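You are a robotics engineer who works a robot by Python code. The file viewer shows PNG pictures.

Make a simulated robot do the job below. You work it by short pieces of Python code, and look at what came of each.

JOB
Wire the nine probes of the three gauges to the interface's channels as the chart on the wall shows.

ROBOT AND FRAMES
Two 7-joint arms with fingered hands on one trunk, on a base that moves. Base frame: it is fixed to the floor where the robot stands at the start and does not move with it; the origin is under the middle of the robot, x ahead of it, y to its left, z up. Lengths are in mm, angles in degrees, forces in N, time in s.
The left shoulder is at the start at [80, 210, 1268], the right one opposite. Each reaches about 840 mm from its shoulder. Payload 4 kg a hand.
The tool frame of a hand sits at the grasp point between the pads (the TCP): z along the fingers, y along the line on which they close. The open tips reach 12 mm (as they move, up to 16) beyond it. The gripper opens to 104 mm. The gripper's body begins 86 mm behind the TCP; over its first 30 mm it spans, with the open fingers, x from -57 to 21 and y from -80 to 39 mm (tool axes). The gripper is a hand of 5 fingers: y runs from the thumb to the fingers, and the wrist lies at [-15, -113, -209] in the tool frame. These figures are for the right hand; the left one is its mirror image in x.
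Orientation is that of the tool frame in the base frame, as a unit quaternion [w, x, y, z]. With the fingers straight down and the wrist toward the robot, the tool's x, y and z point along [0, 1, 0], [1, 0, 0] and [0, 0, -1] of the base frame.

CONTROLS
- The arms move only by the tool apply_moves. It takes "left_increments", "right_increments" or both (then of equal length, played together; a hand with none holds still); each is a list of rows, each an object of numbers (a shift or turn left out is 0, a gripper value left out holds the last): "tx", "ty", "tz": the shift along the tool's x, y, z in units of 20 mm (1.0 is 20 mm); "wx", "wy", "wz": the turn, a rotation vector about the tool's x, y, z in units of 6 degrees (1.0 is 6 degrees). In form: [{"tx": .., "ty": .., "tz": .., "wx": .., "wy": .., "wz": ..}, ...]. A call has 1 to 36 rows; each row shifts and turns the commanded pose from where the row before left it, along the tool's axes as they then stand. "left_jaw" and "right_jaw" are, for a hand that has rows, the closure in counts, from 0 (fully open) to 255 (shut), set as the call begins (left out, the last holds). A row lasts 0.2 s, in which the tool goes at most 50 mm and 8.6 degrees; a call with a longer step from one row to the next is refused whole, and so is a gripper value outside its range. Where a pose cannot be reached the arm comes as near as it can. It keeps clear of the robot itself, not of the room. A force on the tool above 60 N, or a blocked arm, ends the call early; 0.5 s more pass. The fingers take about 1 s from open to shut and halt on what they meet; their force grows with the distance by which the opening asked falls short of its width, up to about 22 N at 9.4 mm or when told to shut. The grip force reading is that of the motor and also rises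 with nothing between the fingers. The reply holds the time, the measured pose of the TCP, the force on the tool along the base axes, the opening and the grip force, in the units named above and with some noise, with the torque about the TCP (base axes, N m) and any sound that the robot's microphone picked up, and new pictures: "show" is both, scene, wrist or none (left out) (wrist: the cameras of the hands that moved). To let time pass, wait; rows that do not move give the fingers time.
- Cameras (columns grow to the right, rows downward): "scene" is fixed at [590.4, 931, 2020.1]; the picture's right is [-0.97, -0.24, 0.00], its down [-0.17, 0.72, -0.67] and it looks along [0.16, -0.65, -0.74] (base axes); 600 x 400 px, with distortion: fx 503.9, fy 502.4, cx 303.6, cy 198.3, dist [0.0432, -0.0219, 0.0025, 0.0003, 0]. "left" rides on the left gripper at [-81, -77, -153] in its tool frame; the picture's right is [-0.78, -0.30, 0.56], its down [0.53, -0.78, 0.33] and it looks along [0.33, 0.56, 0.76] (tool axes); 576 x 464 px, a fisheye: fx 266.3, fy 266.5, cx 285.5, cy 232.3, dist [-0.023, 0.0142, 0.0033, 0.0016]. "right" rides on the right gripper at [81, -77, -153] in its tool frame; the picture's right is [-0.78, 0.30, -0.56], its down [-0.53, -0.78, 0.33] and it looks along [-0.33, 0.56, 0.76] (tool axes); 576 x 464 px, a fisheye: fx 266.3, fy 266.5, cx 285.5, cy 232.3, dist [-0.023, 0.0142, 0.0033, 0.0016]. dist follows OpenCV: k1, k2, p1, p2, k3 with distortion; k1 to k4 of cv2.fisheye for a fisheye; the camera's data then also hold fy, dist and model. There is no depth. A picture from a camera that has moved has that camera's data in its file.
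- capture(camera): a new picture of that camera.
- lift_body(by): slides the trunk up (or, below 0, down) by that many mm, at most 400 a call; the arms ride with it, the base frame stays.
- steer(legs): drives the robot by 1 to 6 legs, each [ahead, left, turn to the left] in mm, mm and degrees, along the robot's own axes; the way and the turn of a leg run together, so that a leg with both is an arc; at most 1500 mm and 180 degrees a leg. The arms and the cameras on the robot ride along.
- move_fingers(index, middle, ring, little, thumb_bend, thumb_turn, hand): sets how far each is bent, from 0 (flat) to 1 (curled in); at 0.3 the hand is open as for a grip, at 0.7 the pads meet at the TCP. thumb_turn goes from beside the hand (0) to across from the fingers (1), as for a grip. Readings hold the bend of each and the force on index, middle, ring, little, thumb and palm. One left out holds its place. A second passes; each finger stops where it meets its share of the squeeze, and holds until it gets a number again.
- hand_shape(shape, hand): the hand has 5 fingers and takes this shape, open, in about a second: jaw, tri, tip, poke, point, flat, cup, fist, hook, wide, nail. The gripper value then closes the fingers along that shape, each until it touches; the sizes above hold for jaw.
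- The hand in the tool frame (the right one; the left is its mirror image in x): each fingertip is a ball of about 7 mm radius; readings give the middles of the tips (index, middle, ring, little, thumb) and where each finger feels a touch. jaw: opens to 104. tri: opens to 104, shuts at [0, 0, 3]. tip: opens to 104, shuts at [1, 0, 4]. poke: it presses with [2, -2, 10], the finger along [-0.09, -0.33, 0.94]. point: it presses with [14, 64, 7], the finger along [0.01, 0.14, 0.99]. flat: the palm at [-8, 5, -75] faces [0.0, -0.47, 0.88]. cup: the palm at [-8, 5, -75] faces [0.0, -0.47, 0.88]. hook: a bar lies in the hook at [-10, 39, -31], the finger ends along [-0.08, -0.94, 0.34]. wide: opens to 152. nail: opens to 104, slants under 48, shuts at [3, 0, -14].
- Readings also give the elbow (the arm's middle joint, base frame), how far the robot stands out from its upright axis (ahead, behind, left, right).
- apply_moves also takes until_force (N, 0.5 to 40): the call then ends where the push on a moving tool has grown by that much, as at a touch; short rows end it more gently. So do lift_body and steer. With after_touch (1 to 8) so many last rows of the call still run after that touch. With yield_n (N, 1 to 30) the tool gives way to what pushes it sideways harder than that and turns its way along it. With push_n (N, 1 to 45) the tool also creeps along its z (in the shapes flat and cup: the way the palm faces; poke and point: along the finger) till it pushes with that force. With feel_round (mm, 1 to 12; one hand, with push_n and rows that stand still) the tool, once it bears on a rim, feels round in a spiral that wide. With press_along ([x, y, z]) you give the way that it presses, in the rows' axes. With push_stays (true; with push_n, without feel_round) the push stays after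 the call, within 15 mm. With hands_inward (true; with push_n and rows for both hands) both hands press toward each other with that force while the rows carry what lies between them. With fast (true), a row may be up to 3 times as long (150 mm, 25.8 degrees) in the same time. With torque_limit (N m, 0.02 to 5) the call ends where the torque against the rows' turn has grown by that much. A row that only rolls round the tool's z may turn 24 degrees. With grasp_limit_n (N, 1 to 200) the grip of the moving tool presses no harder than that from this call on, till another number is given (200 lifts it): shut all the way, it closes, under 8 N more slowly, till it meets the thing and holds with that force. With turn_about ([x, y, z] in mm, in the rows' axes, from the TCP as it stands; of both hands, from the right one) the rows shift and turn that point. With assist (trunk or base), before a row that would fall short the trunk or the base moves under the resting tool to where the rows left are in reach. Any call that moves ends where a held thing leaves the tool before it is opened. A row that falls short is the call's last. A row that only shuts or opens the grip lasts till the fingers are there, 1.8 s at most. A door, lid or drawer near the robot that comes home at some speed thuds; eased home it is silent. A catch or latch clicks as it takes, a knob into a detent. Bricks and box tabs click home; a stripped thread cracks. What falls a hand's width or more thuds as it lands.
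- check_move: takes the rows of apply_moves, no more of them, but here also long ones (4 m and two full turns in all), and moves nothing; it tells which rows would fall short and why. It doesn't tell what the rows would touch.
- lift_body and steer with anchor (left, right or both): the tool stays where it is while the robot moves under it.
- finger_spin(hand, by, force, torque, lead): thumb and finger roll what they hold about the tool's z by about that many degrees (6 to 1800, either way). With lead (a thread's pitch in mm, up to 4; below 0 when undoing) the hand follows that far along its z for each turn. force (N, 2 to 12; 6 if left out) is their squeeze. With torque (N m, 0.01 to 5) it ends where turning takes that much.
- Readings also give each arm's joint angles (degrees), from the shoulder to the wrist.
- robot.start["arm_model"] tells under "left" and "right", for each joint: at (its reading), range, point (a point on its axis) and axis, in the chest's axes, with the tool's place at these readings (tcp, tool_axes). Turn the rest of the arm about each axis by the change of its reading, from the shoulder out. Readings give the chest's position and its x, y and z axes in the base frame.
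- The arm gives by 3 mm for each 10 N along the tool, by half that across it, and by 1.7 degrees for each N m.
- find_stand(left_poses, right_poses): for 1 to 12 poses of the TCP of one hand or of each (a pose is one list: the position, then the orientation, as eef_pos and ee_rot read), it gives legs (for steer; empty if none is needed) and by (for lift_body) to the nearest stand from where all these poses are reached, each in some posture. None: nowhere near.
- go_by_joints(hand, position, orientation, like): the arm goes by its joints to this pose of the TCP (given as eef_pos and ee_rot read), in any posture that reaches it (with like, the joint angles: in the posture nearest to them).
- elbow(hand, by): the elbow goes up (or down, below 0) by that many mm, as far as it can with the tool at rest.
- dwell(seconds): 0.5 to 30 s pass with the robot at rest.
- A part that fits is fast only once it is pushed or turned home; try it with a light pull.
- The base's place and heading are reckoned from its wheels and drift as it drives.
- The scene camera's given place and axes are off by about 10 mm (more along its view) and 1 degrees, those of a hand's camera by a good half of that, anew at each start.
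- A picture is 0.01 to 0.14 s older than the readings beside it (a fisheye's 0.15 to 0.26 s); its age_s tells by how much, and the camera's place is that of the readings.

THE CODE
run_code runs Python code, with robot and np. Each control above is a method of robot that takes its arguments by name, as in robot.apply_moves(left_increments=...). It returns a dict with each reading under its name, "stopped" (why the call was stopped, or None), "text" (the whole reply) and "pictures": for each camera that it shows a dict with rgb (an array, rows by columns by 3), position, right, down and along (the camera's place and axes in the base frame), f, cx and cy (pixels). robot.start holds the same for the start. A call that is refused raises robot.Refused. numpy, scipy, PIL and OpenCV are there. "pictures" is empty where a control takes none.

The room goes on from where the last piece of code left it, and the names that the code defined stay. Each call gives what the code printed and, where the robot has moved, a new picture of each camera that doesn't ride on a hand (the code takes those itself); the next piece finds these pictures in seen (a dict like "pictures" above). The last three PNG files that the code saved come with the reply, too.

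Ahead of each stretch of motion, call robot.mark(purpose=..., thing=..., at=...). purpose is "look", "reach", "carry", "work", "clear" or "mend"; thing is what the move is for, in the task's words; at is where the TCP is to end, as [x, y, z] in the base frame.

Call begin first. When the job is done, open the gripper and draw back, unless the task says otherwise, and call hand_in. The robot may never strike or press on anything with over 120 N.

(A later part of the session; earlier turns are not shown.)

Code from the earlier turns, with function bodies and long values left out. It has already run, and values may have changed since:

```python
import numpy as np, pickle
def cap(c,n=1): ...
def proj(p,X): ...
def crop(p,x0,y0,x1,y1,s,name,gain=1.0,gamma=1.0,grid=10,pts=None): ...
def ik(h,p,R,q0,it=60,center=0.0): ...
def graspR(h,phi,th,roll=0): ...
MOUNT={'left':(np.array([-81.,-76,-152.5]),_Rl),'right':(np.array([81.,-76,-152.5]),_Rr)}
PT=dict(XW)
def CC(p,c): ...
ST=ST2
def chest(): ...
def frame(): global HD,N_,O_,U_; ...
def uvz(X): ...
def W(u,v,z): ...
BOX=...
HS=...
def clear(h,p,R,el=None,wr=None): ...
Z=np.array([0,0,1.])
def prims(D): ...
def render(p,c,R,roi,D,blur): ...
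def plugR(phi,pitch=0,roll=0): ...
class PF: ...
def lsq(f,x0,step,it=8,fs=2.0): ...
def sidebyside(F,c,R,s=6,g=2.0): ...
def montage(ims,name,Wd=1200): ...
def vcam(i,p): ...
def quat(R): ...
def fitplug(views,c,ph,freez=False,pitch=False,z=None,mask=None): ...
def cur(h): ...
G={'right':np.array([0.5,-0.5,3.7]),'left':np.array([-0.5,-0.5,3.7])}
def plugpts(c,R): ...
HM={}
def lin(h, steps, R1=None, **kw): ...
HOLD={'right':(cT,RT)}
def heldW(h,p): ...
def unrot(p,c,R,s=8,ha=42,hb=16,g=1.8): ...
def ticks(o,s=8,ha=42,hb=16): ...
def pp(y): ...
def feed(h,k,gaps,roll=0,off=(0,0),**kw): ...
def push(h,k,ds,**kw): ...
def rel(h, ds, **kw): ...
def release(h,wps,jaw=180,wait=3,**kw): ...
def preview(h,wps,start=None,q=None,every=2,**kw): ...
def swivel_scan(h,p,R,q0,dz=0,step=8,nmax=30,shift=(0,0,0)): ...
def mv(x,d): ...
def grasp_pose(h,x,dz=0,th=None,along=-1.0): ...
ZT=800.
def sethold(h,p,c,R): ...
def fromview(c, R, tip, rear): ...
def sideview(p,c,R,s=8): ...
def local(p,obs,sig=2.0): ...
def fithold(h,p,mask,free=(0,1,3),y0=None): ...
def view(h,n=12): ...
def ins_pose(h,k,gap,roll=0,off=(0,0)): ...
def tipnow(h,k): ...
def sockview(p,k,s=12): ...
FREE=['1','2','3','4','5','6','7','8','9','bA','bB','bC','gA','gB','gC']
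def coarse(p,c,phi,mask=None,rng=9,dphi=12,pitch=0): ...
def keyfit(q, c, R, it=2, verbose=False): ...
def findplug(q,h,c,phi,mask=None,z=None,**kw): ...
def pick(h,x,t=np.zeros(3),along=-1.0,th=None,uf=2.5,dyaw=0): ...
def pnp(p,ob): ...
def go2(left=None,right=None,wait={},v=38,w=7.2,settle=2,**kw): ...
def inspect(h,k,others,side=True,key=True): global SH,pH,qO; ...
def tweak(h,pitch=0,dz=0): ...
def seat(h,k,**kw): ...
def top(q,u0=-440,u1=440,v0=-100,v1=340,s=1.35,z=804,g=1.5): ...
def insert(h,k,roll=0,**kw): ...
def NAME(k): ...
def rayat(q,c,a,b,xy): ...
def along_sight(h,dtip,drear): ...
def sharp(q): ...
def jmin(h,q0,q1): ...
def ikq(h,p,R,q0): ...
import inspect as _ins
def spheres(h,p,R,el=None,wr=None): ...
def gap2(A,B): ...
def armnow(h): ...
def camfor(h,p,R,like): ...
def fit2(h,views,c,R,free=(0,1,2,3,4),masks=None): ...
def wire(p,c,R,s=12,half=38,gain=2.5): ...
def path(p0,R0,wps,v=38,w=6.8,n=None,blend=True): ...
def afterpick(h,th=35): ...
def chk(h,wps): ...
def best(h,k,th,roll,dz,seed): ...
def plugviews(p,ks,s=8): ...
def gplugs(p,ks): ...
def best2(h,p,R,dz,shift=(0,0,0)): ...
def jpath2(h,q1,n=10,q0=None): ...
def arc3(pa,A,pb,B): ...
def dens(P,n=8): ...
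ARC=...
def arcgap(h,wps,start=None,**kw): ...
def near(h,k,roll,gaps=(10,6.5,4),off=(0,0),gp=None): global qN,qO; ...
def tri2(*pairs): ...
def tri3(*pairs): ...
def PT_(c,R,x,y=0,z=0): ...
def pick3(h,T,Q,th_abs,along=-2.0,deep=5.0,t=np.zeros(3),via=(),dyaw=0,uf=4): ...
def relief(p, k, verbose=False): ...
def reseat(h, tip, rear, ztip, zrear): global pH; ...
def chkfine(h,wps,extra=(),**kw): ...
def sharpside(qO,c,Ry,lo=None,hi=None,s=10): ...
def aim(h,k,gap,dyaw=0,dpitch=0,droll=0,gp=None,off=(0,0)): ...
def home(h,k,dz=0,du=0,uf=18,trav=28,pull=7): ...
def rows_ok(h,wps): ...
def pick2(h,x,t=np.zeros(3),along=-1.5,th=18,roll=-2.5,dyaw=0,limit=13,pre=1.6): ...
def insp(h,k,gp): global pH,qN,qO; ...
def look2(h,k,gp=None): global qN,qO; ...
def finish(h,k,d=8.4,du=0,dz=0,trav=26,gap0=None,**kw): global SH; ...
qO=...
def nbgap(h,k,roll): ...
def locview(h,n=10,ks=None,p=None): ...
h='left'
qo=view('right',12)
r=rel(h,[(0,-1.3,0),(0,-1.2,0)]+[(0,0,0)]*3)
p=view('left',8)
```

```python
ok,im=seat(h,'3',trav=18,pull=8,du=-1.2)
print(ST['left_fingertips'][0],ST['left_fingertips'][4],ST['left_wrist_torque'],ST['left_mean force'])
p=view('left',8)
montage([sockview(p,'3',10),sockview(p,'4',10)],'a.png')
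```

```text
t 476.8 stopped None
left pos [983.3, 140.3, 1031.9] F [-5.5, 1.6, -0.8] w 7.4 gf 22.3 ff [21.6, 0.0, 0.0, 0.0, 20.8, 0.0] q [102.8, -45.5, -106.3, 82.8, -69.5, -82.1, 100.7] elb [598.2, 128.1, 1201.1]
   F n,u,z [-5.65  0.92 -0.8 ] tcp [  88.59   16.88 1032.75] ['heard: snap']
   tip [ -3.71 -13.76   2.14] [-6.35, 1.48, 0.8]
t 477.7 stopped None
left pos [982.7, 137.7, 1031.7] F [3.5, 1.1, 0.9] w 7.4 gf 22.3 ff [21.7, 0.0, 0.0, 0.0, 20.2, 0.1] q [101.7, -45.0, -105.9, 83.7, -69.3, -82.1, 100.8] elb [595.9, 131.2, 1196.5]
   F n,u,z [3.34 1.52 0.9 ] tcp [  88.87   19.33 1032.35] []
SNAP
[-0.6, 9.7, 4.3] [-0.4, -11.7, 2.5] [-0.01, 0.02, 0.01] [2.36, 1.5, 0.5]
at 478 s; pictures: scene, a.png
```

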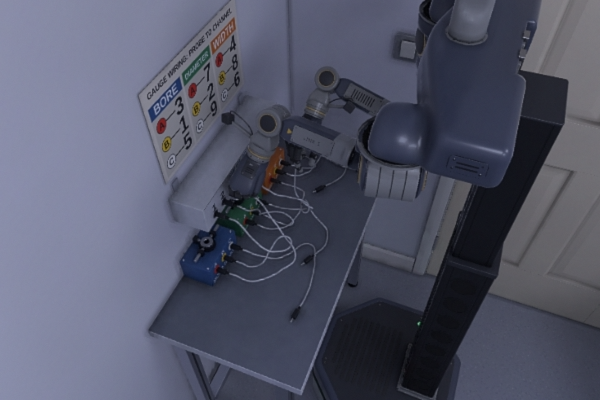

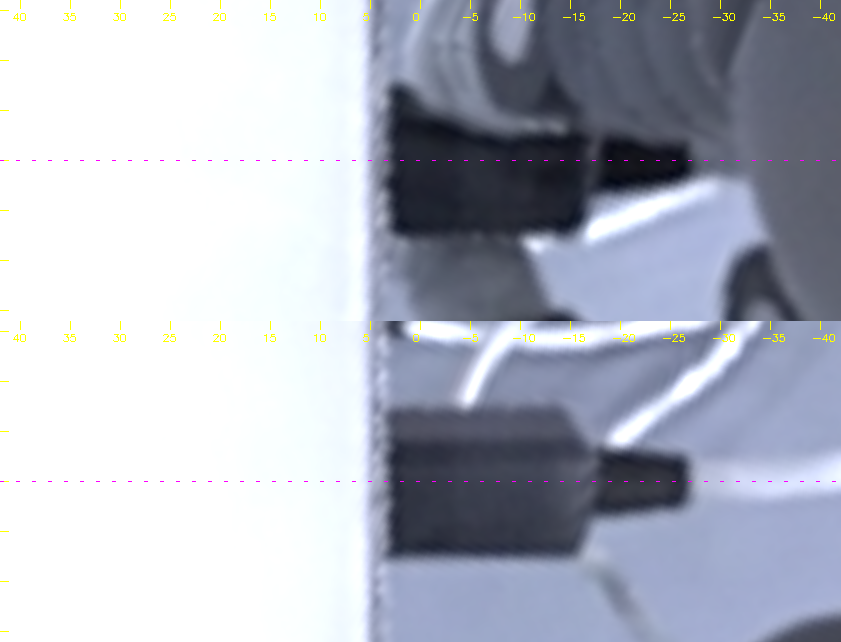

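```python
FREE.remove('3'); print(FREE)
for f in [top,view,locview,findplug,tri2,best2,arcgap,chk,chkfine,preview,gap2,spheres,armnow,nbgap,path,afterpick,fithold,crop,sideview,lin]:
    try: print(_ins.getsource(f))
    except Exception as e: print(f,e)
print({k:np.round(uvz(np.array(v)),0).tolist() if len(v)<12 else len(v) for k,v in ARC.items()})
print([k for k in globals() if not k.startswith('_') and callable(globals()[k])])
```

```text
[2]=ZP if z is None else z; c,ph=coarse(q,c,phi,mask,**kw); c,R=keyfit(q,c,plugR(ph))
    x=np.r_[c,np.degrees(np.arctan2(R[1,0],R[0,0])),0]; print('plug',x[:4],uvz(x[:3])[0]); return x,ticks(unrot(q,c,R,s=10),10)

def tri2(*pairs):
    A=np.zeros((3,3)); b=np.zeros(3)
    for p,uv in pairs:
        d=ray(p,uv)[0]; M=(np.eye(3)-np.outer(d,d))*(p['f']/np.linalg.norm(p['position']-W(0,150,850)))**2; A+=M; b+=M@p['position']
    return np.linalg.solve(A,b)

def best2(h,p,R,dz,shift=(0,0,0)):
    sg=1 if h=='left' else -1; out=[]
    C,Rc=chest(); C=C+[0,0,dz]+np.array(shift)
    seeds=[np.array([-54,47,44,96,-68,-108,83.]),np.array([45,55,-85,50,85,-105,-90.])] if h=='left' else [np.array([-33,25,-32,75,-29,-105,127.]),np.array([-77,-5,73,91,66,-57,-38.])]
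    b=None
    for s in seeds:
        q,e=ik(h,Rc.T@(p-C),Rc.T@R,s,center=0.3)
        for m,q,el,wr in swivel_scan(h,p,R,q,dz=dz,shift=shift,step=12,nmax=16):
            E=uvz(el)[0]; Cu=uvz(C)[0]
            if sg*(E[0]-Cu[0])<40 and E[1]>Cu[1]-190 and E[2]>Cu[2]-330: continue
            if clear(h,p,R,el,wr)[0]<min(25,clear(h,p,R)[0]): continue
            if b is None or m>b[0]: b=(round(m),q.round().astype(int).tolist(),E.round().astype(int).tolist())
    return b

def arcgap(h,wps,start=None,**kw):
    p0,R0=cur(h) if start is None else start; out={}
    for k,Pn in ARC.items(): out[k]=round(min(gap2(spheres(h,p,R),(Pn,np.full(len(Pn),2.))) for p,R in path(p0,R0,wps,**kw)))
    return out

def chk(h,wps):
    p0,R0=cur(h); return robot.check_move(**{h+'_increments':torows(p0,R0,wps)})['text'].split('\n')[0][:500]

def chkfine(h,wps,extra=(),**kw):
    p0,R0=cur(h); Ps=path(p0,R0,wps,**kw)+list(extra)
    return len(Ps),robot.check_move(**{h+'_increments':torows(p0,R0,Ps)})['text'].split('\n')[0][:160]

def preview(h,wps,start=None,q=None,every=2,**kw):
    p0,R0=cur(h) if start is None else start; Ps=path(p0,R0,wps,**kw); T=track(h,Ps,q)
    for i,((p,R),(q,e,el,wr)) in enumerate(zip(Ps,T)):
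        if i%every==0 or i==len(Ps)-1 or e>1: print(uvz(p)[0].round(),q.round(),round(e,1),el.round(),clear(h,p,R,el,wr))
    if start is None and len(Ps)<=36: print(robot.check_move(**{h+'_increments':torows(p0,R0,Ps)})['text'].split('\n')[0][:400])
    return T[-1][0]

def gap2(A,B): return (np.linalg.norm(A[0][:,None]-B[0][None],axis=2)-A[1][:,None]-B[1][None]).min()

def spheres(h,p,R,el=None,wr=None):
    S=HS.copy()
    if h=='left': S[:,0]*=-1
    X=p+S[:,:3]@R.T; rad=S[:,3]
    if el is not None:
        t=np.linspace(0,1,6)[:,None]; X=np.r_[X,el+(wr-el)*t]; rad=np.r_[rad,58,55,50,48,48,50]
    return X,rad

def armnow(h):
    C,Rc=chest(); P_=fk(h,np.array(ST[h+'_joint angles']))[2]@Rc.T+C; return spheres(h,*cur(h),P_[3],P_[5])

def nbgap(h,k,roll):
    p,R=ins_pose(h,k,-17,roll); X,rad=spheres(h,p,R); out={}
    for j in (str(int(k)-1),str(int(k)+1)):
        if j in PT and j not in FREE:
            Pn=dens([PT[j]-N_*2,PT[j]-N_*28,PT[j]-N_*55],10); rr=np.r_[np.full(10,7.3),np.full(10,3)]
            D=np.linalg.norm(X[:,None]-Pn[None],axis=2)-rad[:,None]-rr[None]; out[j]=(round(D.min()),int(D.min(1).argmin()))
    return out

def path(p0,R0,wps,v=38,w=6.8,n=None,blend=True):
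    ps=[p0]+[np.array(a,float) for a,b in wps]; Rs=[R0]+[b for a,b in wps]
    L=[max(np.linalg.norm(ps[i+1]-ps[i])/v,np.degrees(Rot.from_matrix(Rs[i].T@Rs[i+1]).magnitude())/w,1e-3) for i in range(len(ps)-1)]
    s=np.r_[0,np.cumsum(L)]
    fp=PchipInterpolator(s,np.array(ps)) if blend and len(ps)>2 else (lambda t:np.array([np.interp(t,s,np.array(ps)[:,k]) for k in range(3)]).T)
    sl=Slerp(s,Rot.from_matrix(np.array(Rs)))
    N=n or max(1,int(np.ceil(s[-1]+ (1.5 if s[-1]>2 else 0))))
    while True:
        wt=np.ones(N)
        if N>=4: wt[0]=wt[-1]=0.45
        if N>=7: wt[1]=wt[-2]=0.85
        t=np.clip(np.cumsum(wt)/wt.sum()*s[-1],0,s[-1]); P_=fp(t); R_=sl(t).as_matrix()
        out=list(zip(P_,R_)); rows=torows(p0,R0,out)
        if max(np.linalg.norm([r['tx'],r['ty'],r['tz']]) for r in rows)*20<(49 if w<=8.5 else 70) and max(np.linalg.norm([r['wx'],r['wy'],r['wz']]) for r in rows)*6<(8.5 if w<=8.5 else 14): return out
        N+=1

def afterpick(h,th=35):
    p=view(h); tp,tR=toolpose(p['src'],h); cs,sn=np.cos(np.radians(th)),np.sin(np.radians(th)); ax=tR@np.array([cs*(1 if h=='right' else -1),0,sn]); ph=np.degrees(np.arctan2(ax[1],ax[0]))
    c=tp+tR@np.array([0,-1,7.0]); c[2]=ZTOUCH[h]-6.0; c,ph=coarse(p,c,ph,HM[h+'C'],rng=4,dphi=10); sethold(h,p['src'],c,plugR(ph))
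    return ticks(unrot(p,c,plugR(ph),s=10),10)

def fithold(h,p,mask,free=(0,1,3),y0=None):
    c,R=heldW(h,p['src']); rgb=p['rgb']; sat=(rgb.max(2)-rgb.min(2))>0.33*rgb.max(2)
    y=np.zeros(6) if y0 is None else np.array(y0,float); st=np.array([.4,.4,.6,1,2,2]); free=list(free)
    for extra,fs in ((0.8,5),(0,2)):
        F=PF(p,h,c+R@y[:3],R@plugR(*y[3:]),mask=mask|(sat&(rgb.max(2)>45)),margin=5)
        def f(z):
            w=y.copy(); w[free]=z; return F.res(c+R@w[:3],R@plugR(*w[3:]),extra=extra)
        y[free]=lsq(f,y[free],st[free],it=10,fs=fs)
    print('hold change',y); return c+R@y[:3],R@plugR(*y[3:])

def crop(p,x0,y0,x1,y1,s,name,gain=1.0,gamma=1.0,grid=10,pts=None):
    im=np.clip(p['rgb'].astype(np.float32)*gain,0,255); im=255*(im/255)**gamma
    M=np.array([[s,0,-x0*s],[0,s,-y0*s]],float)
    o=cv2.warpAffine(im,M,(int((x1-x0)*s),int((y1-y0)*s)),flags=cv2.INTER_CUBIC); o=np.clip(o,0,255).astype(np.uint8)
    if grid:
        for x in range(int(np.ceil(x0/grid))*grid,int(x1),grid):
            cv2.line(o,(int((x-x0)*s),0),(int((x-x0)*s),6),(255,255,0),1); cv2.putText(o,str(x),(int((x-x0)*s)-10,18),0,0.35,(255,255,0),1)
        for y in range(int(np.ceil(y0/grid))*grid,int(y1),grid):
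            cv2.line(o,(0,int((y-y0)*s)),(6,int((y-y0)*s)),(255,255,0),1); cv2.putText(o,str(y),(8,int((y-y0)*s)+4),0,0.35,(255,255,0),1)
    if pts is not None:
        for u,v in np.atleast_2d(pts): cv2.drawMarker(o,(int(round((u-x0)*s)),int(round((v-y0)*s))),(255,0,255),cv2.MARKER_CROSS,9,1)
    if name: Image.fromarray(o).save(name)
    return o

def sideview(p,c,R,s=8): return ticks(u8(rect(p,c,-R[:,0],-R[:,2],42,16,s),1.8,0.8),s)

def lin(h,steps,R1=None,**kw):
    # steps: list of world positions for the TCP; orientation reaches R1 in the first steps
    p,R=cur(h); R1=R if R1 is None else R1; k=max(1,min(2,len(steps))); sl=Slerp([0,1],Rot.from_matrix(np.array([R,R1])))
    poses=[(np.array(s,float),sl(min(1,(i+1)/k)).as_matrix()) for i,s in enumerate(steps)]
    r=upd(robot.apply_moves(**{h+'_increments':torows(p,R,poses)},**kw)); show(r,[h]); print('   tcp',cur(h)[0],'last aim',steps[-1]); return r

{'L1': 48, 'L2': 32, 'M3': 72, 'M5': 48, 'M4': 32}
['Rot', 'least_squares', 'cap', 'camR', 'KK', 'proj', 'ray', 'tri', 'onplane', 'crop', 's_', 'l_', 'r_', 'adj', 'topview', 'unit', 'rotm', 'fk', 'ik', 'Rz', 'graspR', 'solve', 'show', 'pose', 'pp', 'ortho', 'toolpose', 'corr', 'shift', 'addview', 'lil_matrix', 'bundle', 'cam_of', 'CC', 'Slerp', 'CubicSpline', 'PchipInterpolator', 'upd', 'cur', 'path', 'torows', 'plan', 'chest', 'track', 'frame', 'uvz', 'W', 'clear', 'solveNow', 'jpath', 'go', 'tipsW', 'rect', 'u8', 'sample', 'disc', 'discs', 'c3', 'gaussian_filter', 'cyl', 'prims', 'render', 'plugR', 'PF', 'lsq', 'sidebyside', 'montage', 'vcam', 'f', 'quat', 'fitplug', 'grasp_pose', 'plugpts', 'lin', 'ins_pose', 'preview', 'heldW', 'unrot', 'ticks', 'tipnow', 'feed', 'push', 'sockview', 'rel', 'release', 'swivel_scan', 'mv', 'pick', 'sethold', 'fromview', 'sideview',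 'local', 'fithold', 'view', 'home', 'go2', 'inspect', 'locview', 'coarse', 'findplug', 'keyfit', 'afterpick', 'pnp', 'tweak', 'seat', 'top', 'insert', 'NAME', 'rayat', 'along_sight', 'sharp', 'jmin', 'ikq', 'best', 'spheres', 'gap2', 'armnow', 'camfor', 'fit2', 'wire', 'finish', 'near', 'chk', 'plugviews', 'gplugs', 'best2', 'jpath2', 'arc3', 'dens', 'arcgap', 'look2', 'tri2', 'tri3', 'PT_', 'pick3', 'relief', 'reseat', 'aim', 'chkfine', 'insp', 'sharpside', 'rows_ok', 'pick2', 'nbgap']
at 478 s; pictures: none, as the robot has not moved
```

```python
qR=view('right',24); qS=view('scene',24) if False else None
```

```text
at 478 s; pictures: none, as the robot has not moved
```

```python
qR=locview('right',24,ks=['7','8','6','5']) if False else view('right',24)
pS=cap('scene',24)
try: qS=CC(pS,'scene')
except Exception as e: print(e); qS=pS
montage([top(qR,s=1.25),top(qS,s=1.25,g=2.2)],'a.png')
crop(qR,130,90,450,464,3,'b.png',gain=1.3,grid=20)
crop(qS,180,140,390,340,5,'c.png',gain=2.0,grid=10);
```

```text
at 478 s; pictures: a.png, b.png, c.png
```

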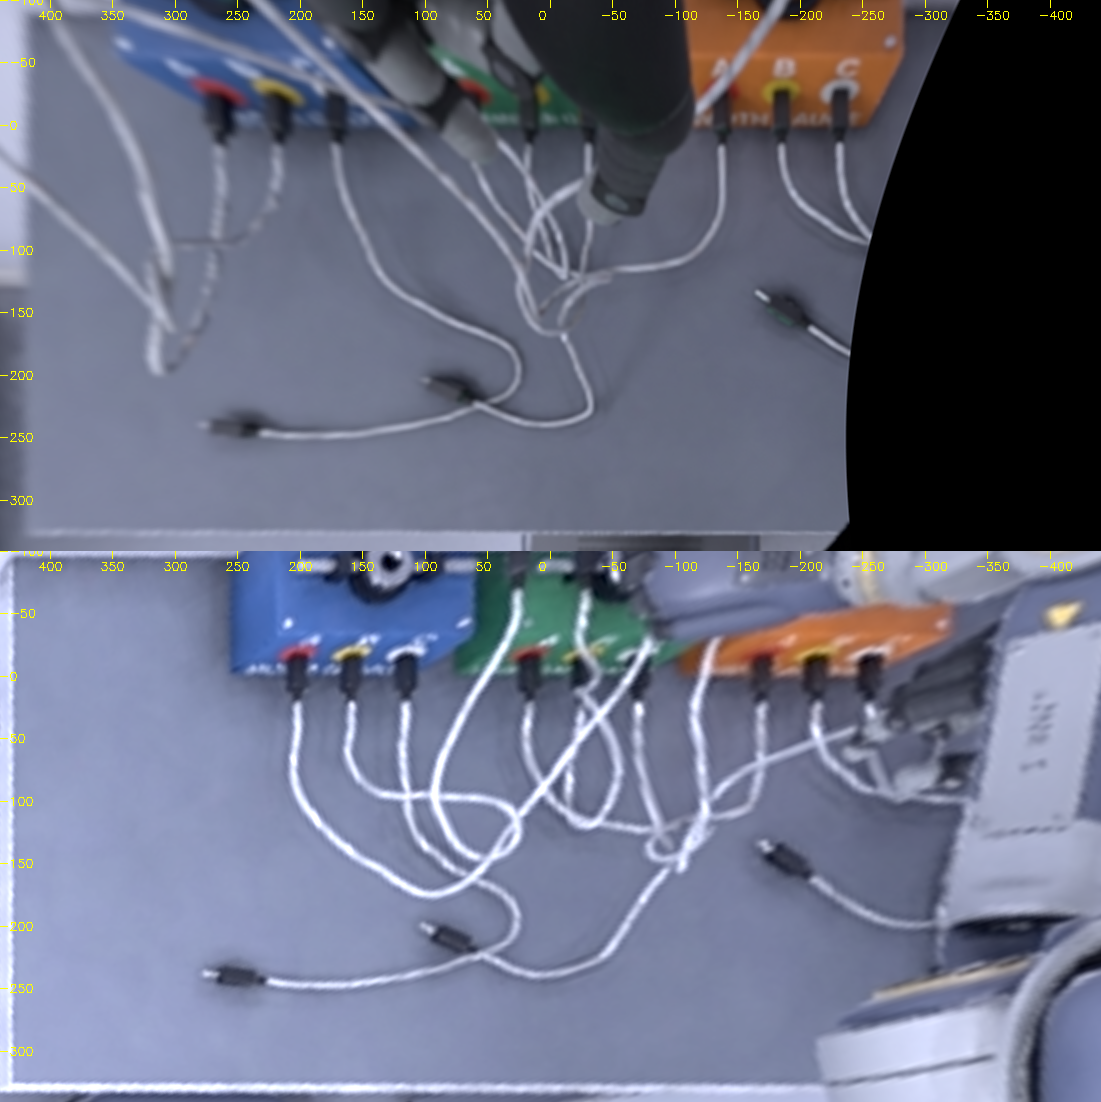

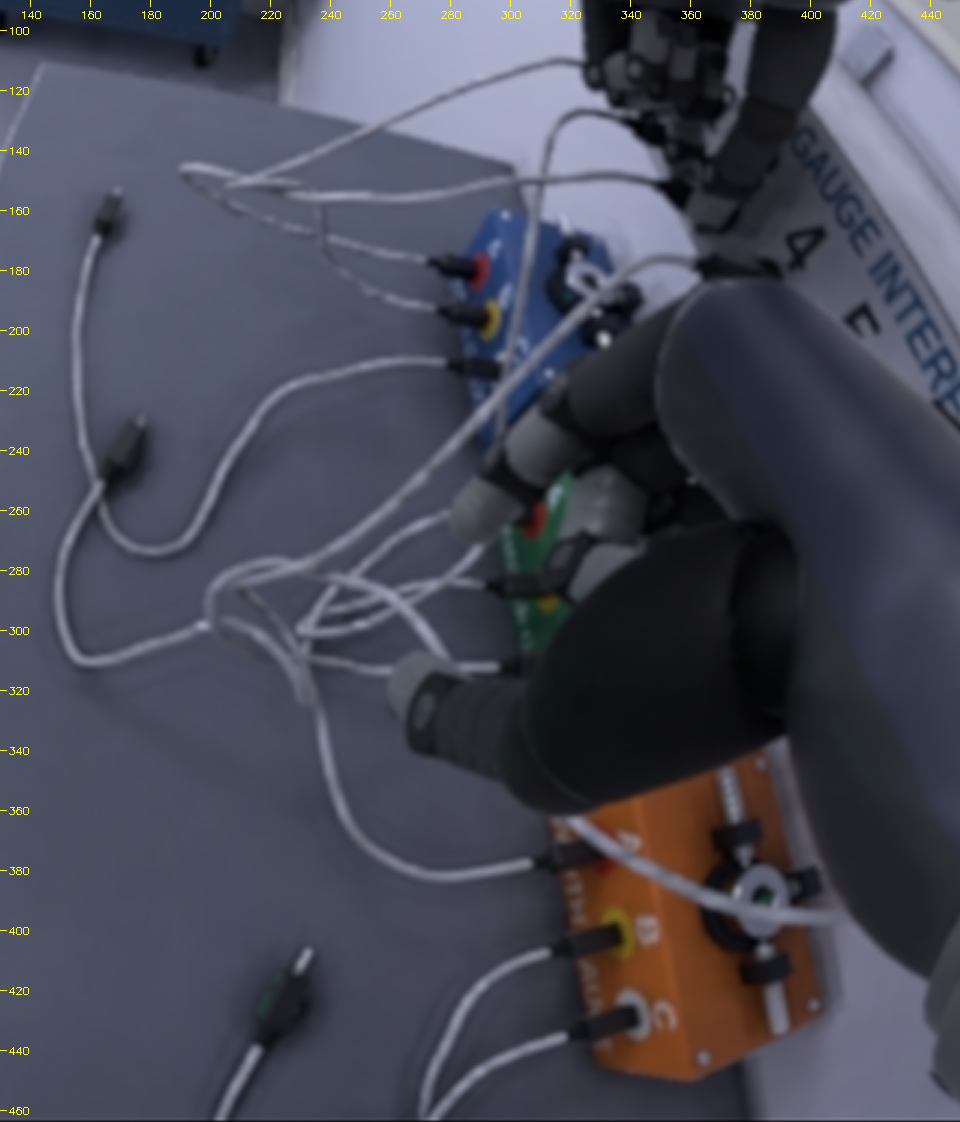

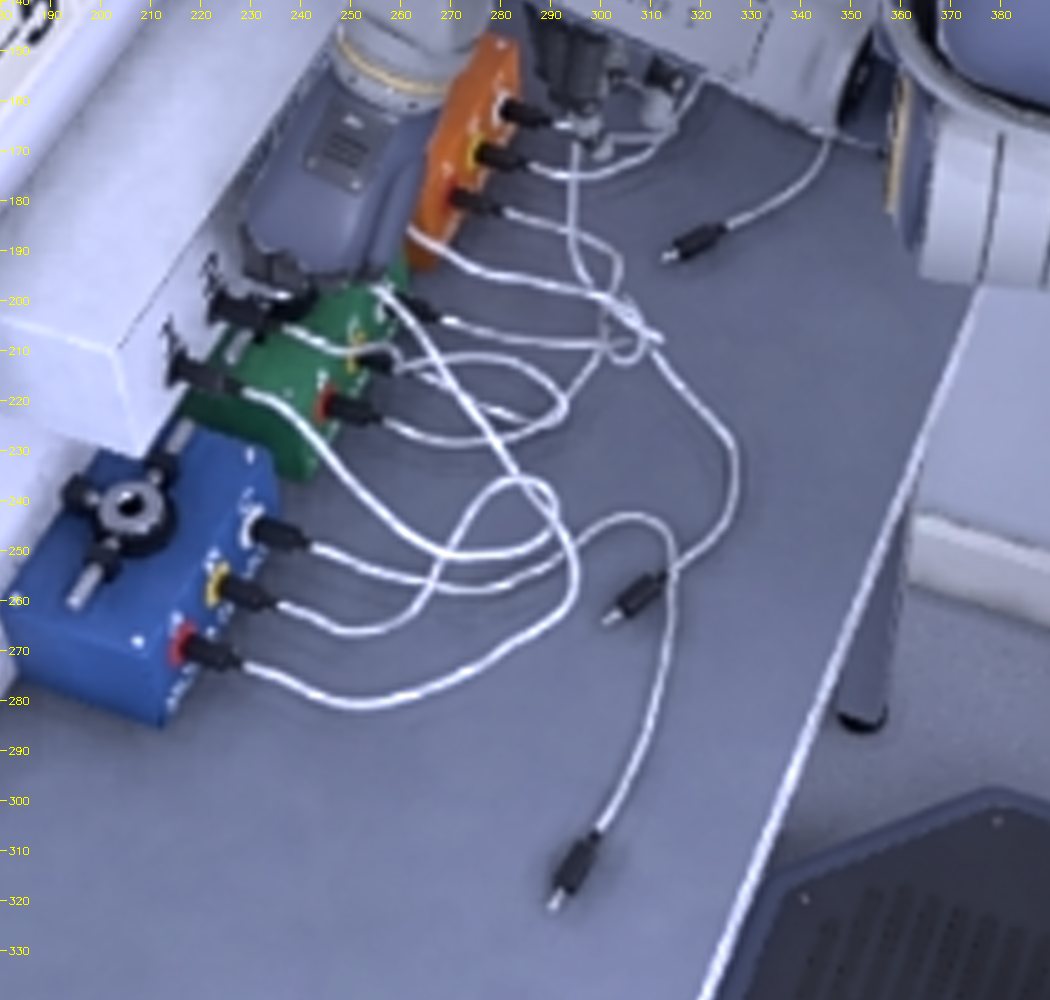

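```python
Rr=lambda L:[(130+x/3,90+y/3) for x,y in L]; Ss=lambda L:[(180+x/5,140+y/5) for x,y in L]
print('bA'); A1=arc3(qS,Ss([(240,665),(300,692),(360,706),(450,682),(520,645),(570,600),(572,550),(540,500),(490,430),(440,365),(400,305),(378,288)]),qR,Rr([(430,262),(330,235),(240,205),(185,168),(230,175),(330,197),(420,195),(520,180),(610,175),(660,185)]))
print('bB'); A2=arc3(qS,Ss([(275,603),(350,632),(410,615),(440,560),(480,500),(520,480),(550,495),(555,525),(520,550),(460,555),(400,525),(340,465),(290,408),(240,390)]),qR,Rr([(440,310),(370,292),(325,245),(320,190),(270,180),(230,185),(350,135),(450,92),(550,60),(590,68)]))
print('oA'); A5=arc3(qS,Ss([(410,230),(470,268),(560,288),(620,305),(660,338)]),qR,Rr([(700,265),(650,260),(580,315),(480,420),(380,510),(300,565),(230,580),(208,610)]))
print('gC'); A3=arc3(qS,Ss([(440,318),(520,340),(600,345),(625,362),(642,335),(620,305),(585,280),(573,230),(575,145)]),qR,Rr([(500,668),(380,670),(310,655),(250,590),(280,565),(360,582),(420,625),(450,660),(570,820),(680,890),(760,912),(840,917)]))
print('gB'); A4=arc3(qS,Ss([(280,330),(340,352),(400,360),(460,357),(530,372),(563,405),(530,420),(470,402),(400,370)]),qR,Rr([(640,125),(580,110),(550,145),(530,270),(510,380),(495,470),(480,550),(420,600),(350,628),(300,628),(330,612),(410,590),(490,585)]))
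print('gA'); A6=arc3(qS,Ss([(655,355),(700,410),(735,460),(725,530),(675,572)]),qR,Rr([(225,620),(150,648),(90,662),(60,610),(70,540),(105,490)]))
x2,i2=findplug(qR,'right',W(77,209,806),58); x1,i1=findplug(qR,'right',W(252,240,806),80); x2s,i2s=findplug(qS,'right',W(77,209,806),58)
montage([i2,i1,i2s],'a.png')
```

```text
bA
(228.0, 273.0) [243.  48. 879.] 0.1
(240.0, 278.4) [241.  81. 869.] 0.5
(252.0, 281.2) [225. 106. 845.] 0.2
(270.0, 276.4) [214. 156. 882.] 0.7
(284.0, 269.0) [191. 187. 901.] -0.1
(294.0, 260.0) [167. 205. 919.] 1.6
(294.4, 250.0) [148. 199. 936.] -0.2
(288.0, 240.0) [133. 175. 948.] -0.3
(278.0, 226.0) [112. 139. 966.] 0.3
(268.0, 213.0) [ 99. 106. 991.] -0.2
(260.0, 201.0) [  88.   80. 1016.] 0.4
(255.6, 197.6) [  87.   67. 1023.] 0.1
bB
(235.0, 260.6) [241.  76. 949.] 0.6
(250.0, 266.4) [229. 109. 924.] -0.3
(262.0, 263.0) [207. 133. 922.] -0.3
(268.0, 252.0) [155. 125. 897.] 0.0
(276.0, 240.0) [151. 150. 959.] 0.1
(284.0, 236.0) [128. 162. 953.] 0.4
(290.0, 239.0) [129. 179. 949.] 0.0
(291.0, 245.0) [138. 186. 938.] 1.4
(284.0, 250.0) [154. 172. 930.] -0.3
(272.0, 251.0) [165. 143. 924.] -0.3
(260.0, 245.0) [136.  93. 889.] -0.6
(248.0, 233.0) [180.  87. 995.] -0.3
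(238.0, 221.6) [ 176.   60. 1024.] 0.1
(228.0, 218.0) [ 177.   34. 1029.] -5.0
oA
(262.0, 186.0) [  38.   63. 1016.] 0.3
(274.0, 193.6) [ 20.  88. 975.] 0.3
(292.0, 197.6) [-14. 127. 939.] -0.6
(304.0, 201.0) [-30. 157. 919.] 0.2
(312.0, 207.6) [-35. 179. 893.] -0.0
gC
(268.0, 203.6) [-68.  21. 807.] 1.2
(284.0, 208.0) [-24.  96. 868.] 0.2
(300.0, 209.0) [-38. 141. 867.] 0.3
(305.0, 212.4) [-23. 163. 879.] 1.5
(308.4, 207.0) [-31. 170. 897.] 4.7
(304.0, 201.0) [-29. 157. 920.] -0.1
(297.0, 196.0) [-58. 124. 897.] -0.4
(294.6, 186.0) [-59. 117. 937.] 0.1
(295.0, 169.0) [-106.   99.  955.] -0.3
gB
(236.0, 206.0) [ 134.   35. 1027.] 0.3
(248.0, 210.4) [ 126.   63. 1013.] -0.4
(260.0, 212.0) [ 48.  54. 913.] -0.1
(272.0, 211.4) [ -4.  66. 862.] 0.0
(286.0, 214.4) [-21. 103. 844.] 0.7
(292.6, 221.0) [-17. 125. 827.] -0.2
(286.0, 224.0) [-12. 105. 810.] -0.2
(274.0, 220.4) [ -3.  70. 822.] 0.2
(260.0, 214.0) [ 39.  49. 892.] 0.1
gA
(311.0, 211.0) [-36. 176. 876.] -0.3
(320.0, 222.0) [-37. 205. 836.] -0.2
(327.0, 232.0) [-21. 233. 820.] 0.0
(325.0, 246.0) [  7. 238. 787.] -0.0
(315.0, 254.4) [ 53. 223. 799.] 0.2
  span front-rear 29.8
plug [793.47 146.77 806.    36.42] [ 73.11 206.82 806.  ]
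  span front-rear 39.5
plug [780.49 332.15 806.    74.69] [255.52 242.27 806.  ]
  span front-rear 38.5
plug [789.26 156.34 806.    52.14] [ 82.09 212.16 806.  ]
at 478 s; pictures: a.png
```

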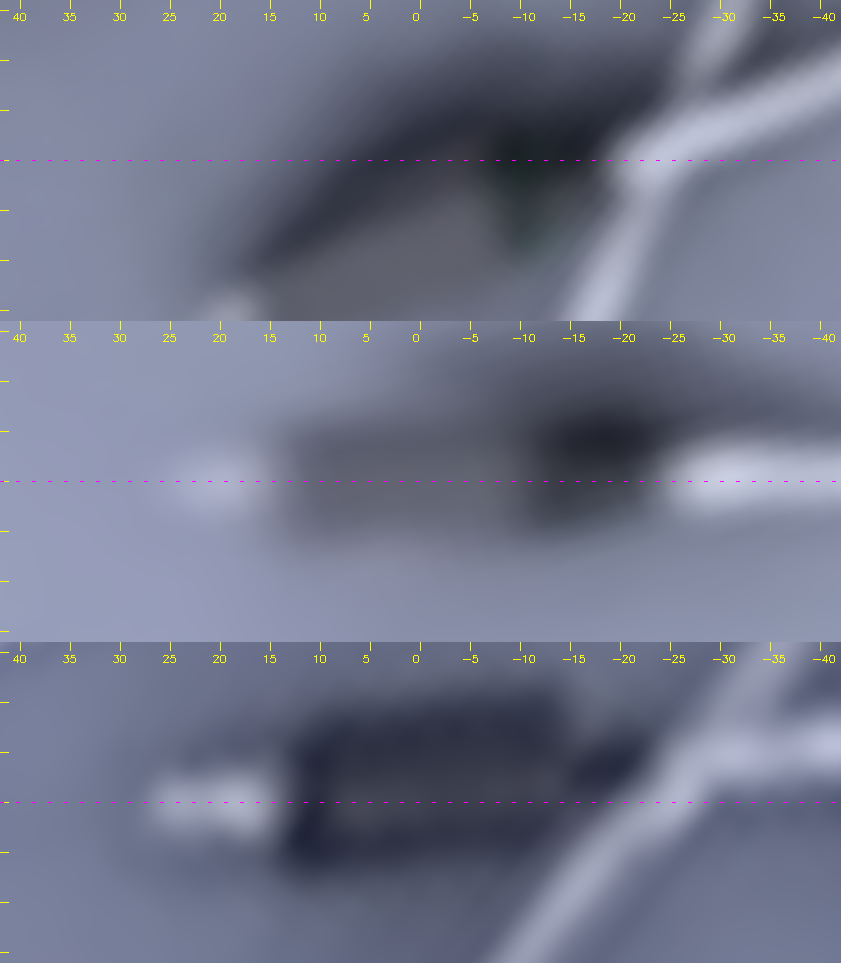

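```python
Wl=lambda L:dens([W(*a) for a in L],8)
ARC['L1']=Wl([(222,38,842),(225,106,845),(214,156,882),(191,187,901),(167,205,919),(148,199,936),(133,175,948),(112,139,966),(99,106,991),(88,80,1016),(88,45,1029)])
ARC['L2']=Wl([(180,38,842),(178,90,850),(155,125,897),(135,160,950),(129,179,949),(138,186,938),(154,172,930),(168,140,945),(180,87,995),(176,60,1024),(176,40,1029)])
ARC['M5']=Wl([(44,40,1029),(38,63,1016),(20,88,975),(-14,127,939),(-30,157,919),(-35,179,893),(-70,130,850),(-135,90,830),(-138,40,842)])
ARC['M4']=Wl([(132,40,1029),(126,63,1013),(48,54,913),(-4,66,862),(-21,103,844),(-17,125,827)])
ARC['M3']=Wl([(-42,40,842),(-30,96,860),(-38,141,867),(-23,163,879),(-31,170,897),(-29,157,920),(-59,117,937),(-106,99,955),(-160,80,1000),(-176,40,1029)])
print('right cam now',uvz(qR['position'])[0]); print(BOX); print(HS)
print(uvz(chest()[0]), HOLD['right'][0], MOUNT.keys())
print([ (j['range']) for j in robot.start['arm_model']['left']['joints']] if 'joints' in robot.start['arm_model']['left'] else robot.start['arm_model']['left'])
```

```text
right cam now [-138.4   223.01 1162.9 ]
{'iface': ([-232, -110, 995], [232, 0, 1085]), 'gauges': ([-255, -100, 790], [255, 0, 873]), 'dials': ([-240, -100, 790], [240, -28, 908]), 'table': ([-440, -110, 760], [430, 335, 800]), 'wall': ([-900, -400, 0], [900, -95, 2500]), 'rwall': ([-900, -400, 0], [-543, 900, 2500]), 'switch': ([-560, 255, 1090], [-528, 350, 1185]), 'door': ([-900, 500, 0], [-520, 1500, 2200])}
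[[   0.   18.    4.    8.]
 [   6.   31.  -33.    9.]
 [   5.   30.  -80.   13.]
 [ -10.   26.  -36.    9.]
 [ -30.   20.  -38.    9.]
 [ -46.   10.  -48.    9.]
 [ -20.   20.  -85.   20.]
 [ -42.   10.  -90.   16.]
 [   0.  -28.  -25.   10.]
 [   0.  -40.  -55.   13.]
 [   0.  -40.  -85.   20.]
 [ -15.  -30. -110.   36.]
 [ -15.  -55. -135.   40.]
 [ -15.  -80. -168.   45.]
 [ -15. -113. -209.   52.]
 [  85.  -83. -162.   24.]
 [  50.  -70. -150.   14.]]
[[  30.87  501.34 1412.6 ]] [ 1.33 -1.23  8.62] dict_keys(['left', 'right'])
{'at': [43.54, 100.08, -33.44, 79.56, 65.47, -115.45, 24.1], 'range': [[-107.0, 107.0], [-66.0, 124.0], [-147.0, 147.0], [2.0, 147.0], [-164.0, 164.0], [-115.0, 115.0], [-172.0, 172.0]], 'point': [[76.3, 208.2, 70.6], [76.5, 208.3, 0.6], [140.7, 269.4, 16.6], [285.0, 421.8, 37.5], [310.0, 371.1, 117.7], [390.9, 295.6, 289.1], [433.2, 295.7, 233.4]], 'axis': [[-0.0028, -0.0013, 1.0], [0.6889, -0.7249, 0.0009], [-0.7132, -0.678, -0.1779], [0.6463, -0.5377, -0.5415], [-0.3963, 0.37, -0.8403], [-0.325, -0.9125, -0.2485], [-0.6051, -0.0013, 0.7961]], 'slides': [False, False, False, False, False, False, False], 'tcp': [505.2, 281.0, 80.3], 'tool_axes': [[-0.0002, 1.0, 0.0015], [1.0, 0.0002, 0.0041], [0.0041, 0.0015, -1.0]]}
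at 478 s; pictures: none, as the robot has not moved
```

```python
SH=np.zeros(3); h='right'
cT,RT=HOLD[h]; print(cT,RT, G)
def hover(h,c,phi,th=15,dyaw=3,up=35):
    R=graspR(h,phi+dyaw,th,-2.5); gp=np.array([c[0],c[1],ZT+8.7])-1.5*plugR(phi)[:,0]-R@G[h]
    return gp+Z*up-R[:,1]*5,R
hv2=hover(h,W(79,210,806),58)
wp=[(W(-20,215,960),graspR(h,110,13,-5)),hv2]
q2=preview(h,wp); print(arcgap(h,wp))
for k in '7568':
    pi=ins_pose(h,k,14,12); print(k,uvz(pi[0])[0],best2(h,*pi,0))
pi=ins_pose(h,'7',14,12)
wp2=[(W(40,260,880),graspR(h,45,15,0)),(W(-50,200,1010),graspR(h,15,15,6)),(pi[0]-N_*40+Z*8,pi[1]),pi]
q7=preview(h,wp2,start=hv2,q=q2); print(arcgap(h,wp2,start=hv2))
```

```text
[ 1.33 -1.23  8.62] [[ 0.98 -0.11  0.16]
 [-0.12 -0.99  0.03]
 [ 0.16 -0.05 -0.99]] {'right': array([ 0.5, -0.5,  3.7]), 'left': array([-0.5, -0.5,  3.7])}
[ -72.  152. 1011.] [ 60.  -1. -51. 103.  45. -96. -61.] 0.0 [ 523.  -67. 1113.] (83, 'iface', 7)
[-57. 182. 997.] [ 54. -19. -38. 111.  34. -90. -64.] 0.0 [ 481.   13. 1133.] (119, 'iface', 7)
[-38. 206. 978.] [ 46. -32. -29. 115.  29. -74. -62.] 0.0 [ 431.   56. 1169.] (151, 'iface', 7)
[-16. 215. 956.] [ 40. -42. -28. 113.  24. -55. -53.] 0.0 [ 395.   72. 1200.] (146, 'table', 0)
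[  8. 218. 931.] [ 40. -48. -32. 108.  16. -37. -43.] 0.0 [ 380.   87. 1223.] (120, 'table', 0)
[ 33. 219. 902.] [ 47. -53. -36.  98.   8. -20. -33.] 0.0 [ 390.  118. 1246.] (91, 'table', 0)
[ 60. 218. 870.] [ 58. -58. -37.  86.   3.  -3. -30.] 0.0 [ 424.  155. 1267.] (59, 'table', 0)
[ 78. 215. 847.] [ 65. -59. -37.  76.   4.   8. -31.] 0.0 [ 454.  170. 1271.] (36, 'table', 0)
right hand would fall short: row 15 (row 15: the arm would meet the robot's body; short by 11.0 mm and 3.0 degrees; another posture of the arm reaches the last pose; with assist the robot looks for a place from which the rows are in reach)
{'L1': 70, 'L2': 66, 'M3': 40, 'M5': 40, 'M4': 102}
7 [ -90.8    43.73 1037.25] (24, [-64, 90, 123, 85, -127, -49, 100], [94, 307, 1423])
5 [  -2.55   43.75 1037.24] (14, [-64, 95, 133, 72, -146, -54, 122], [93, 309, 1451])
6 [ -46.62   43.77 1037.29] (17, [-64, 94, 130, 79, -139, -50, 113], [92, 306, 1446])
8 [-134.79   43.82 1037.28] (33, [-64, 81, 114, 89, -110, -53, 86], [94, 311, 1376])
[ 71. 228. 851.] [ 64. -61. -35.  77.   6.  10. -31.] 0.0 [ 447.  172. 1280.] (40, 'table', 0)
[ 42. 260. 877.] [ 53. -63. -37.  85.  53.  19. -61.] 0.0 [ 399.  155. 1292.] (66, 'table', 0)
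[  4. 245. 932.] [ 41. -57. -49.  99.  94.  42. -83.] 0.0 [ 360.  104. 1261.] (119, 'table', 0)
[-37. 213. 995.] [ 45. -55. -58. 111. 104.  58. -91.] 0.0 [ 379.  113. 1250.] (182, 'table', 0)
[ -66.  175. 1024.] [ 60. -50. -71. 111. 106.  73. -94.] 0.0 [ 438.  130. 1224.] (159, 'iface', 1)
[ -85.  121. 1042.] [ 85. -51. -85. 103. 103.  82. -94.] 0.0 [ 534.  155. 1224.] (111, 'iface', 1)
[ -91.   61. 1042.] [104. -57. -92.  89.  97.  83. -90.] 0.0 [ 616.  161. 1247.] (51, 'iface', 8)
[ -91.   44. 1037.] [105. -64. -85.  86.  89.  73. -89.] 8.0 [ 629.  179. 1283.] (34, 'iface', 8)
{'L1': 81, 'L2': 76, 'M3': 50, 'M5': 59, 'M4': 111}
at 478 s; pictures: scene
```

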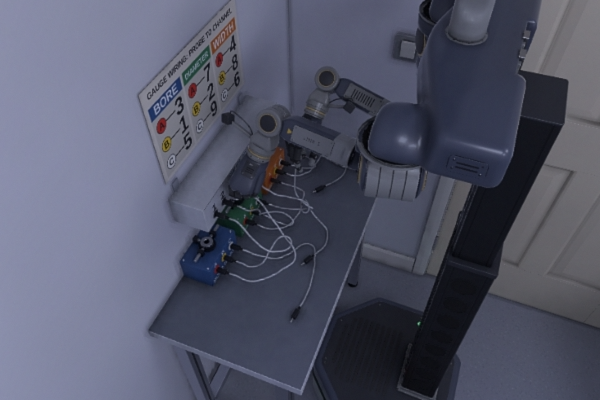

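```python
likeL=robot.capture(camera='left')['pictures']['left']
from scipy.ndimage import distance_transform_edt as edt
DL=edt(~HM['left'])
def viewq(p,R,ks='5678'):
    c=camfor('left',p,R,likeL); X=np.array([PT[k]-N_*8 for k in ks]); uv=proj(c,X); r=np.hypot(uv[:,0]-285,uv[:,1]-232)
    ins=(uv[:,0]>15)&(uv[:,0]<560)&(uv[:,1]>15)&(uv[:,1]<449)&(r<275)
    d=[DL[int(np.clip(b,0,463)),int(np.clip(a,0,575))] for a,b in uv]
    return uvz(c['position'])[0].round(),uv.round().astype(int).tolist(),bool(ins.all()),np.round(d).tolist()
for phi in (-170,-150,-130,-110):
  for th,ro in ((12,-8),(0,0),(25,-10),(12,-25)):
    p,R=W(170,130,1040),graspR('left',phi,th,ro)
    print(phi,th,ro,*viewq(p,R),clear('left',p,R),min(round(gap2(spheres('left',p,R),(Pn,np.full(len(Pn),2.)))) for Pn in ARC.values()))
montage([(HM['left']*255).astype(np.uint8)[...,None].repeat(3,2)],'a.png')
```

```text
-170 12 -8 [ 250.  204. 1194.] [[208, 180], [215, 159], [221, 142], [226, 127]] True [10.0, 31.0, 50.0, 65.0] (65, 'iface', 7) 46
-170 0 0 [ 219.  230. 1192.] [[204, 171], [208, 147], [212, 126], [215, 109]] True [16.0, 41.0, 62.0, 80.0] (74, 'iface', 5) 52
-170 25 -10 [ 268.  169. 1197.] [[199, 180], [207, 161], [214, 146], [220, 133]] True [7.0, 26.0, 43.0, 57.0] (45, 'iface', 7) 32
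-170 12 -25 [ 289.  216. 1158.] [[232, 211], [241, 195], [249, 181], [255, 170]] True [0.0, 13.0, 28.0, 42.0] (70, 'iface', 7) 49
-150 12 -8 [ 220.  227. 1194.] [[253, 148], [266, 127], [277, 110], [287, 95]] True [60.0, 83.0, 105.0, 121.0] (74, 'iface', 7) 47
-150 0 0 [ 182.  240. 1192.] [[243, 130], [253, 104], [262, 83], [270, 64]] True [70.0, 97.0, 121.0, 141.0] (78, 'iface', 5) 47
-150 25 -10 [ 248.  200. 1197.] [[249, 156], [263, 139], [275, 125], [285, 113]] True [51.0, 72.0, 90.0, 106.0] (57, 'iface', 7) 38
-150 12 -25 [ 252.  252. 1158.] [[276, 183], [289, 167], [301, 153], [311, 141]] True [42.0, 64.0, 82.0, 98.0] (81, 'iface', 5) 52
-130 12 -8 [ 184.  238. 1194.] [[305, 126], [324, 106], [340, 90], [355, 76]] True [105.0, 131.0, 155.0, 174.0] (87, 'iface', 5) 44
-130 0 0 [ 143.  238. 1192.] [[291, 98], [309, 72], [325, 51], [339, 32]] True [122.0, 152.0, 179.0, 202.0] (88, 'iface', 5) 42
-130 25 -10 [ 220.  223. 1197.] [[303, 143], [322, 128], [339, 116], [353, 106]] True [90.0, 114.0, 134.0, 151.0] (76, 'iface', 7) 45
-130 12 -25 [ 206.  272. 1158.] [[323, 162], [342, 146], [358, 132], [372, 120]] True [92.0, 116.0, 138.0, 156.0] (96, 'iface', 4) 47
-110 12 -8 [ 146.  237. 1194.] [[362, 116], [387, 99], [410, 85], [429, 73]] True [151.0, 182.0, 208.0, 230.0] (95, 'iface', 1) 40
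-110 0 0 [ 108.  222. 1192.] [[350, 79], [376, 55], [400, 35], [420, 18]] True [169.0, 204.0, 234.0, 262.0] (92, 'iface', 1) 38
-110 25 -10 [ 185.  234. 1197.] [[359, 142], [384, 130], [405, 121], [423, 113]] True [133.0, 158.0, 180.0, 200.0] (93, 'iface', 6) 41
-110 12 -25 [ 155.  276. 1158.] [[374, 149], [399, 134], [420, 120], [439, 109]] True [140.0, 168.0, 193.0, 215.0] (105, 'iface', 0) 44
at 478 s; pictures: a.png
```

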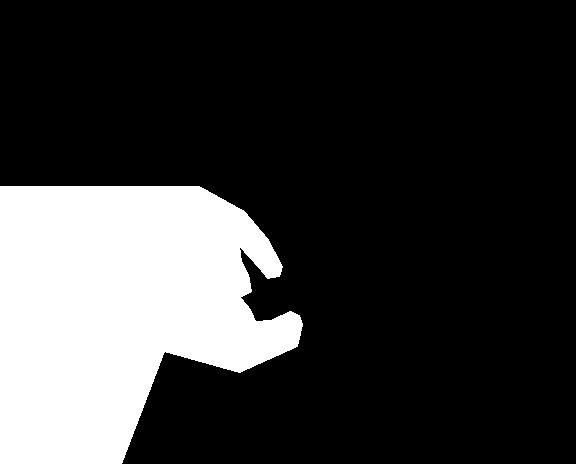

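```python
def scan(h,p,R,q0,dz=0,shift=(0,0,0),step=10,nmax=22):
    C,Rc=chest(); C=C+[0,0,dz]+np.array(shift); out=[]
    q,e=ik(h,Rc.T@(p-C),Rc.T@R,q0,center=0.3)
    for m,q,el,wr in swivel_scan(h,p,R,q,dz=dz,shift=shift,step=step,nmax=nmax):
        E=Rc.T@(el-C)
        out.append((round(m),q.round().astype(int).tolist(),E.round().astype(int).tolist()))
    return out
cT0=np.array([1.5,-1.2,6.5]); RT0=graspR('right',0,15,-2.5).T@plugR(-3); HOLD['right']=(cT0,RT0)
POS={'M2b':hover('right',W(79,210,806),58,up=0),'i7':ins_pose('right','7',-15,12),'M1b':hover('right',W(255,242,806),75,up=0),'i5':ins_pose('right','5',-15,12),'R2b':hover('right',W(-312,249,806),162,th=11,up=0),'i6':ins_pose('right','6',-15,12),'R1b':hover('right',W(-190,148,806),56,up=0),'i8':ins_pose('right','8',-15,12)}
import time; t0=time.time()
for du,dv,dz in ((0,0,0),(0,0,-140),(150,0,-70),(250,0,-70)):
    print('shift',du,dv,dz)
    for k,(p,R) in POS.items():
        s=scan('right',p,R,np.array([70,-10,-70,90,70,20,-70.]),dz=dz,shift=U_*du-N_*dv)
        ok=[x for x in s if x[0]>=3 and (x[2][1]<-150 or x[2][0]>110)]
        ok.sort(key=lambda x:-x[0]); print('  ',k,len(ok),ok[:1])
print(time.time()-t0)
```

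```text
shift 0 0 0
   M2b 19 [(48, [21, -14, -72, 67, 116, 51, -69], [-5, -200, -289])]
   i7 0 []
   M1b 3 [(5, [99, -61, 3, 37, -85, 40, -15], [120, 58, -126])]
   i5 3 [(5, [102, -56, -99, 75, 95, 77, -78], [111, 35, -168])]
   R2b 43 [(23, [83, 50, -124, 50, 115, -65, -118], [91, -449, -184])]
   i6 4 [(4, [103, -53, -98, 81, 100, 76, -86], [113, 26, -181])]
   R1b 21 [(44, [18, -22, -4, 81, 15, -18, 1], [-49, -171, -270])]
   i8 0 []
shift 0 0 -140
   M2b 18 [(41, [13, -21, -66, 97, 123, 67, -93], [-41, -204, -277])]
   i7 0 []
   M1b 0 []
   i5 0 []
   R2b 9 [(21, [-76, -45, 81, 81, 84, -93, -97], [5, -415, -209])]
   i6 0 []
   R1b 19 [(34, [16, -30, -4, 113, 5, -42, 12], [-82, -166, -251])]
   i8 0 []
shift 150 0 -70
   M2b 14 [(35, [-67, -31, 6, 100, -42, -57, 108], [7, -369, -247])]
   i7 31 [(44, [-56, 63, 88, 101, 106, 67, -128], [208, 22, -136])]
   M1b 7 [(53, [-24, -13, -41, 87, -49, -56, 93], [8, -257, -289])]
   i5 0 []
   R2b 35 [(25, [77, 60, -119, 27, 125, -85, -134], [121, -474, -140])]
   i6 31 [(45, [-62, 79, 101, 100, 89, 53, -122], [198, 58, -54])]
   R1b 25 [(55, [50, -11, 1, 89, 38, -52, -40], [27, -151, -290])]
   i8 33 [(39, [-47, 53, 79, 101, 117, 76, -132], [222, -24, -185])]
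shift 250 0 -70
   M2b 21 [(27, [16, -39, -3, 102, 16, -23, -1], [-120, -154, -220])]
   i7 30 [(35, [-35, 47, 71, 99, 126, 80, -137], [244, -74, -209])]
   M1b 16 [(39, [-68, -27, 0, 98, -43, -52, 99], [19, -354, -258])]
   i5 34 [(43, [-54, 59, 85, 101, 110, 71, -129], [210, 8, -156])]
   R2b 0 []
   i6 32 [(37, [-44, 50, 76, 101, 120, 78, -132], [225, -39, -197])]
   R1b 30 [(53, [49, 5, 16, 74, 39, -62, -51], [86, -213, -301])]
   i8 27 [(31, [-22, 43, 62, 96, 133, 83, -139], [253, -120, -225])]
4.867450475692749
at 478 s; pictures: none, as the robot has not moved
```

```python
for ro in (12,28):
    print('roll',ro)
    for x in scan('right',*ins_pose('right','7',-15,ro),np.array([70,-10,-70,90,70,20,-70.]),step=14,nmax=18)[::2]: print('   ',x)
pS=cap('scene',8); qS=CC(pS,'scene')
montage([top(qS,u0=-400,u1=600,v0=0,v1=900,s=0.9,z=150,g=3.0)],'a.png'); crop(qS,180,240,500,400,3,'b.png',gain=3.0,grid=20);
```

```text
roll 12
    (-114, [201, -49, -261, 87, 201, 110, -32], [279, -310, -199])
    (-99, [196, -38, -246, 87, 185, 112, -44], [243, -280, -241])
    (-81, [187, -30, -228, 87, 171, 112, -54], [213, -244, -266])
    (-67, [174, -25, -208, 87, 159, 110, -62], [190, -209, -279])
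    (-52, [159, -23, -188, 87, 151, 107, -69], [172, -178, -283])
    (-37, [144, -24, -167, 87, 143, 104, -74], [156, -147, -283])
    (-22, [129, -26, -146, 87, 134, 99, -79], [142, -112, -276])
    (-9, [116, -32, -126, 87, 125, 93, -85], [128, -69, -260])
    (-1, [108, -42, -107, 87, 113, 83, -90], [119, -18, -226])
    (2, [105, -55, -91, 87, 100, 70, -94], [121, 31, -171])
    (-3, [106, -69, -77, 87, 85, 57, -94], [138, 64, -104])
    (-15, [111, -81, -65, 87, 69, 44, -91], [165, 73, -37])
    (-25, [116, -91, -53, 87, 50, 34, -82], [196, 64, 16])
    (-31, [122, -97, -44, 87, 30, 29, -69], [223, 46, 52])
    (-36, [128, -102, -35, 87, 9, 26, -54], [246, 24, 78])
    (-39, [134, -105, -27, 87, -11, 26, -39], [267, 0, 96])
    (-42, [141, -108, -17, 87, -32, 29, -25], [289, -30, 111])
    (-43, [150, -109, -5, 87, -51, 35, -13], [313, -70, 119])
    (-53, [160, -109, 9, 87, -68, 43, -4], [338, -122, 117])
roll 28
    (-104, [211, -38, -251, 93, 198, 102, -44], [220, -319, -241])
    (-95, [202, -28, -233, 93, 185, 104, -54], [194, -275, -270])
    (-81, [188, -23, -213, 93, 176, 104, -63], [175, -237, -283])
    (-65, [172, -20, -192, 93, 168, 103, -69], [163, -204, -288])
    (-49, [156, -20, -172, 93, 162, 102, -75], [153, -174, -288])
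    (-33, [140, -22, -151, 93, 155, 100, -81], [145, -141, -284])
    (-18, [125, -27, -130, 93, 147, 96, -87], [137, -101, -273])
    (-8, [115, -36, -111, 93, 136, 89, -96], [133, -49, -246])
    (-4, [111, -49, -95, 93, 124, 79, -104], [138, 7, -197])
    (-4, [111, -64, -81, 93, 112, 66, -112], [156, 48, -128])
    (-13, [115, -79, -68, 93, 101, 51, -117], [186, 64, -51])
    (-26, [122, -92, -55, 93, 88, 37, -118], [222, 51, 20])
    (-35, [131, -101, -42, 93, 72, 24, -114], [256, 18, 73])
    (-40, [138, -106, -32, 93, 53, 16, -102], [279, -14, 101])
    (-43, [143, -109, -25, 93, 32, 13, -86], [293, -37, 115])
    (-44, [147, -110, -20, 93, 11, 11, -69], [302, -55, 123])
    (-46, [150, -112, -16, 93, -10, 11, -51], [310, -72, 129])
    (-47, [154, -112, -11, 93, -30, 13, -33], [318, -92, 133])
    (-53, [160, -113, -3, 93, -51, 16, -17], [328, -119, 137])
at 478 s; pictures: a.png, b.png
```

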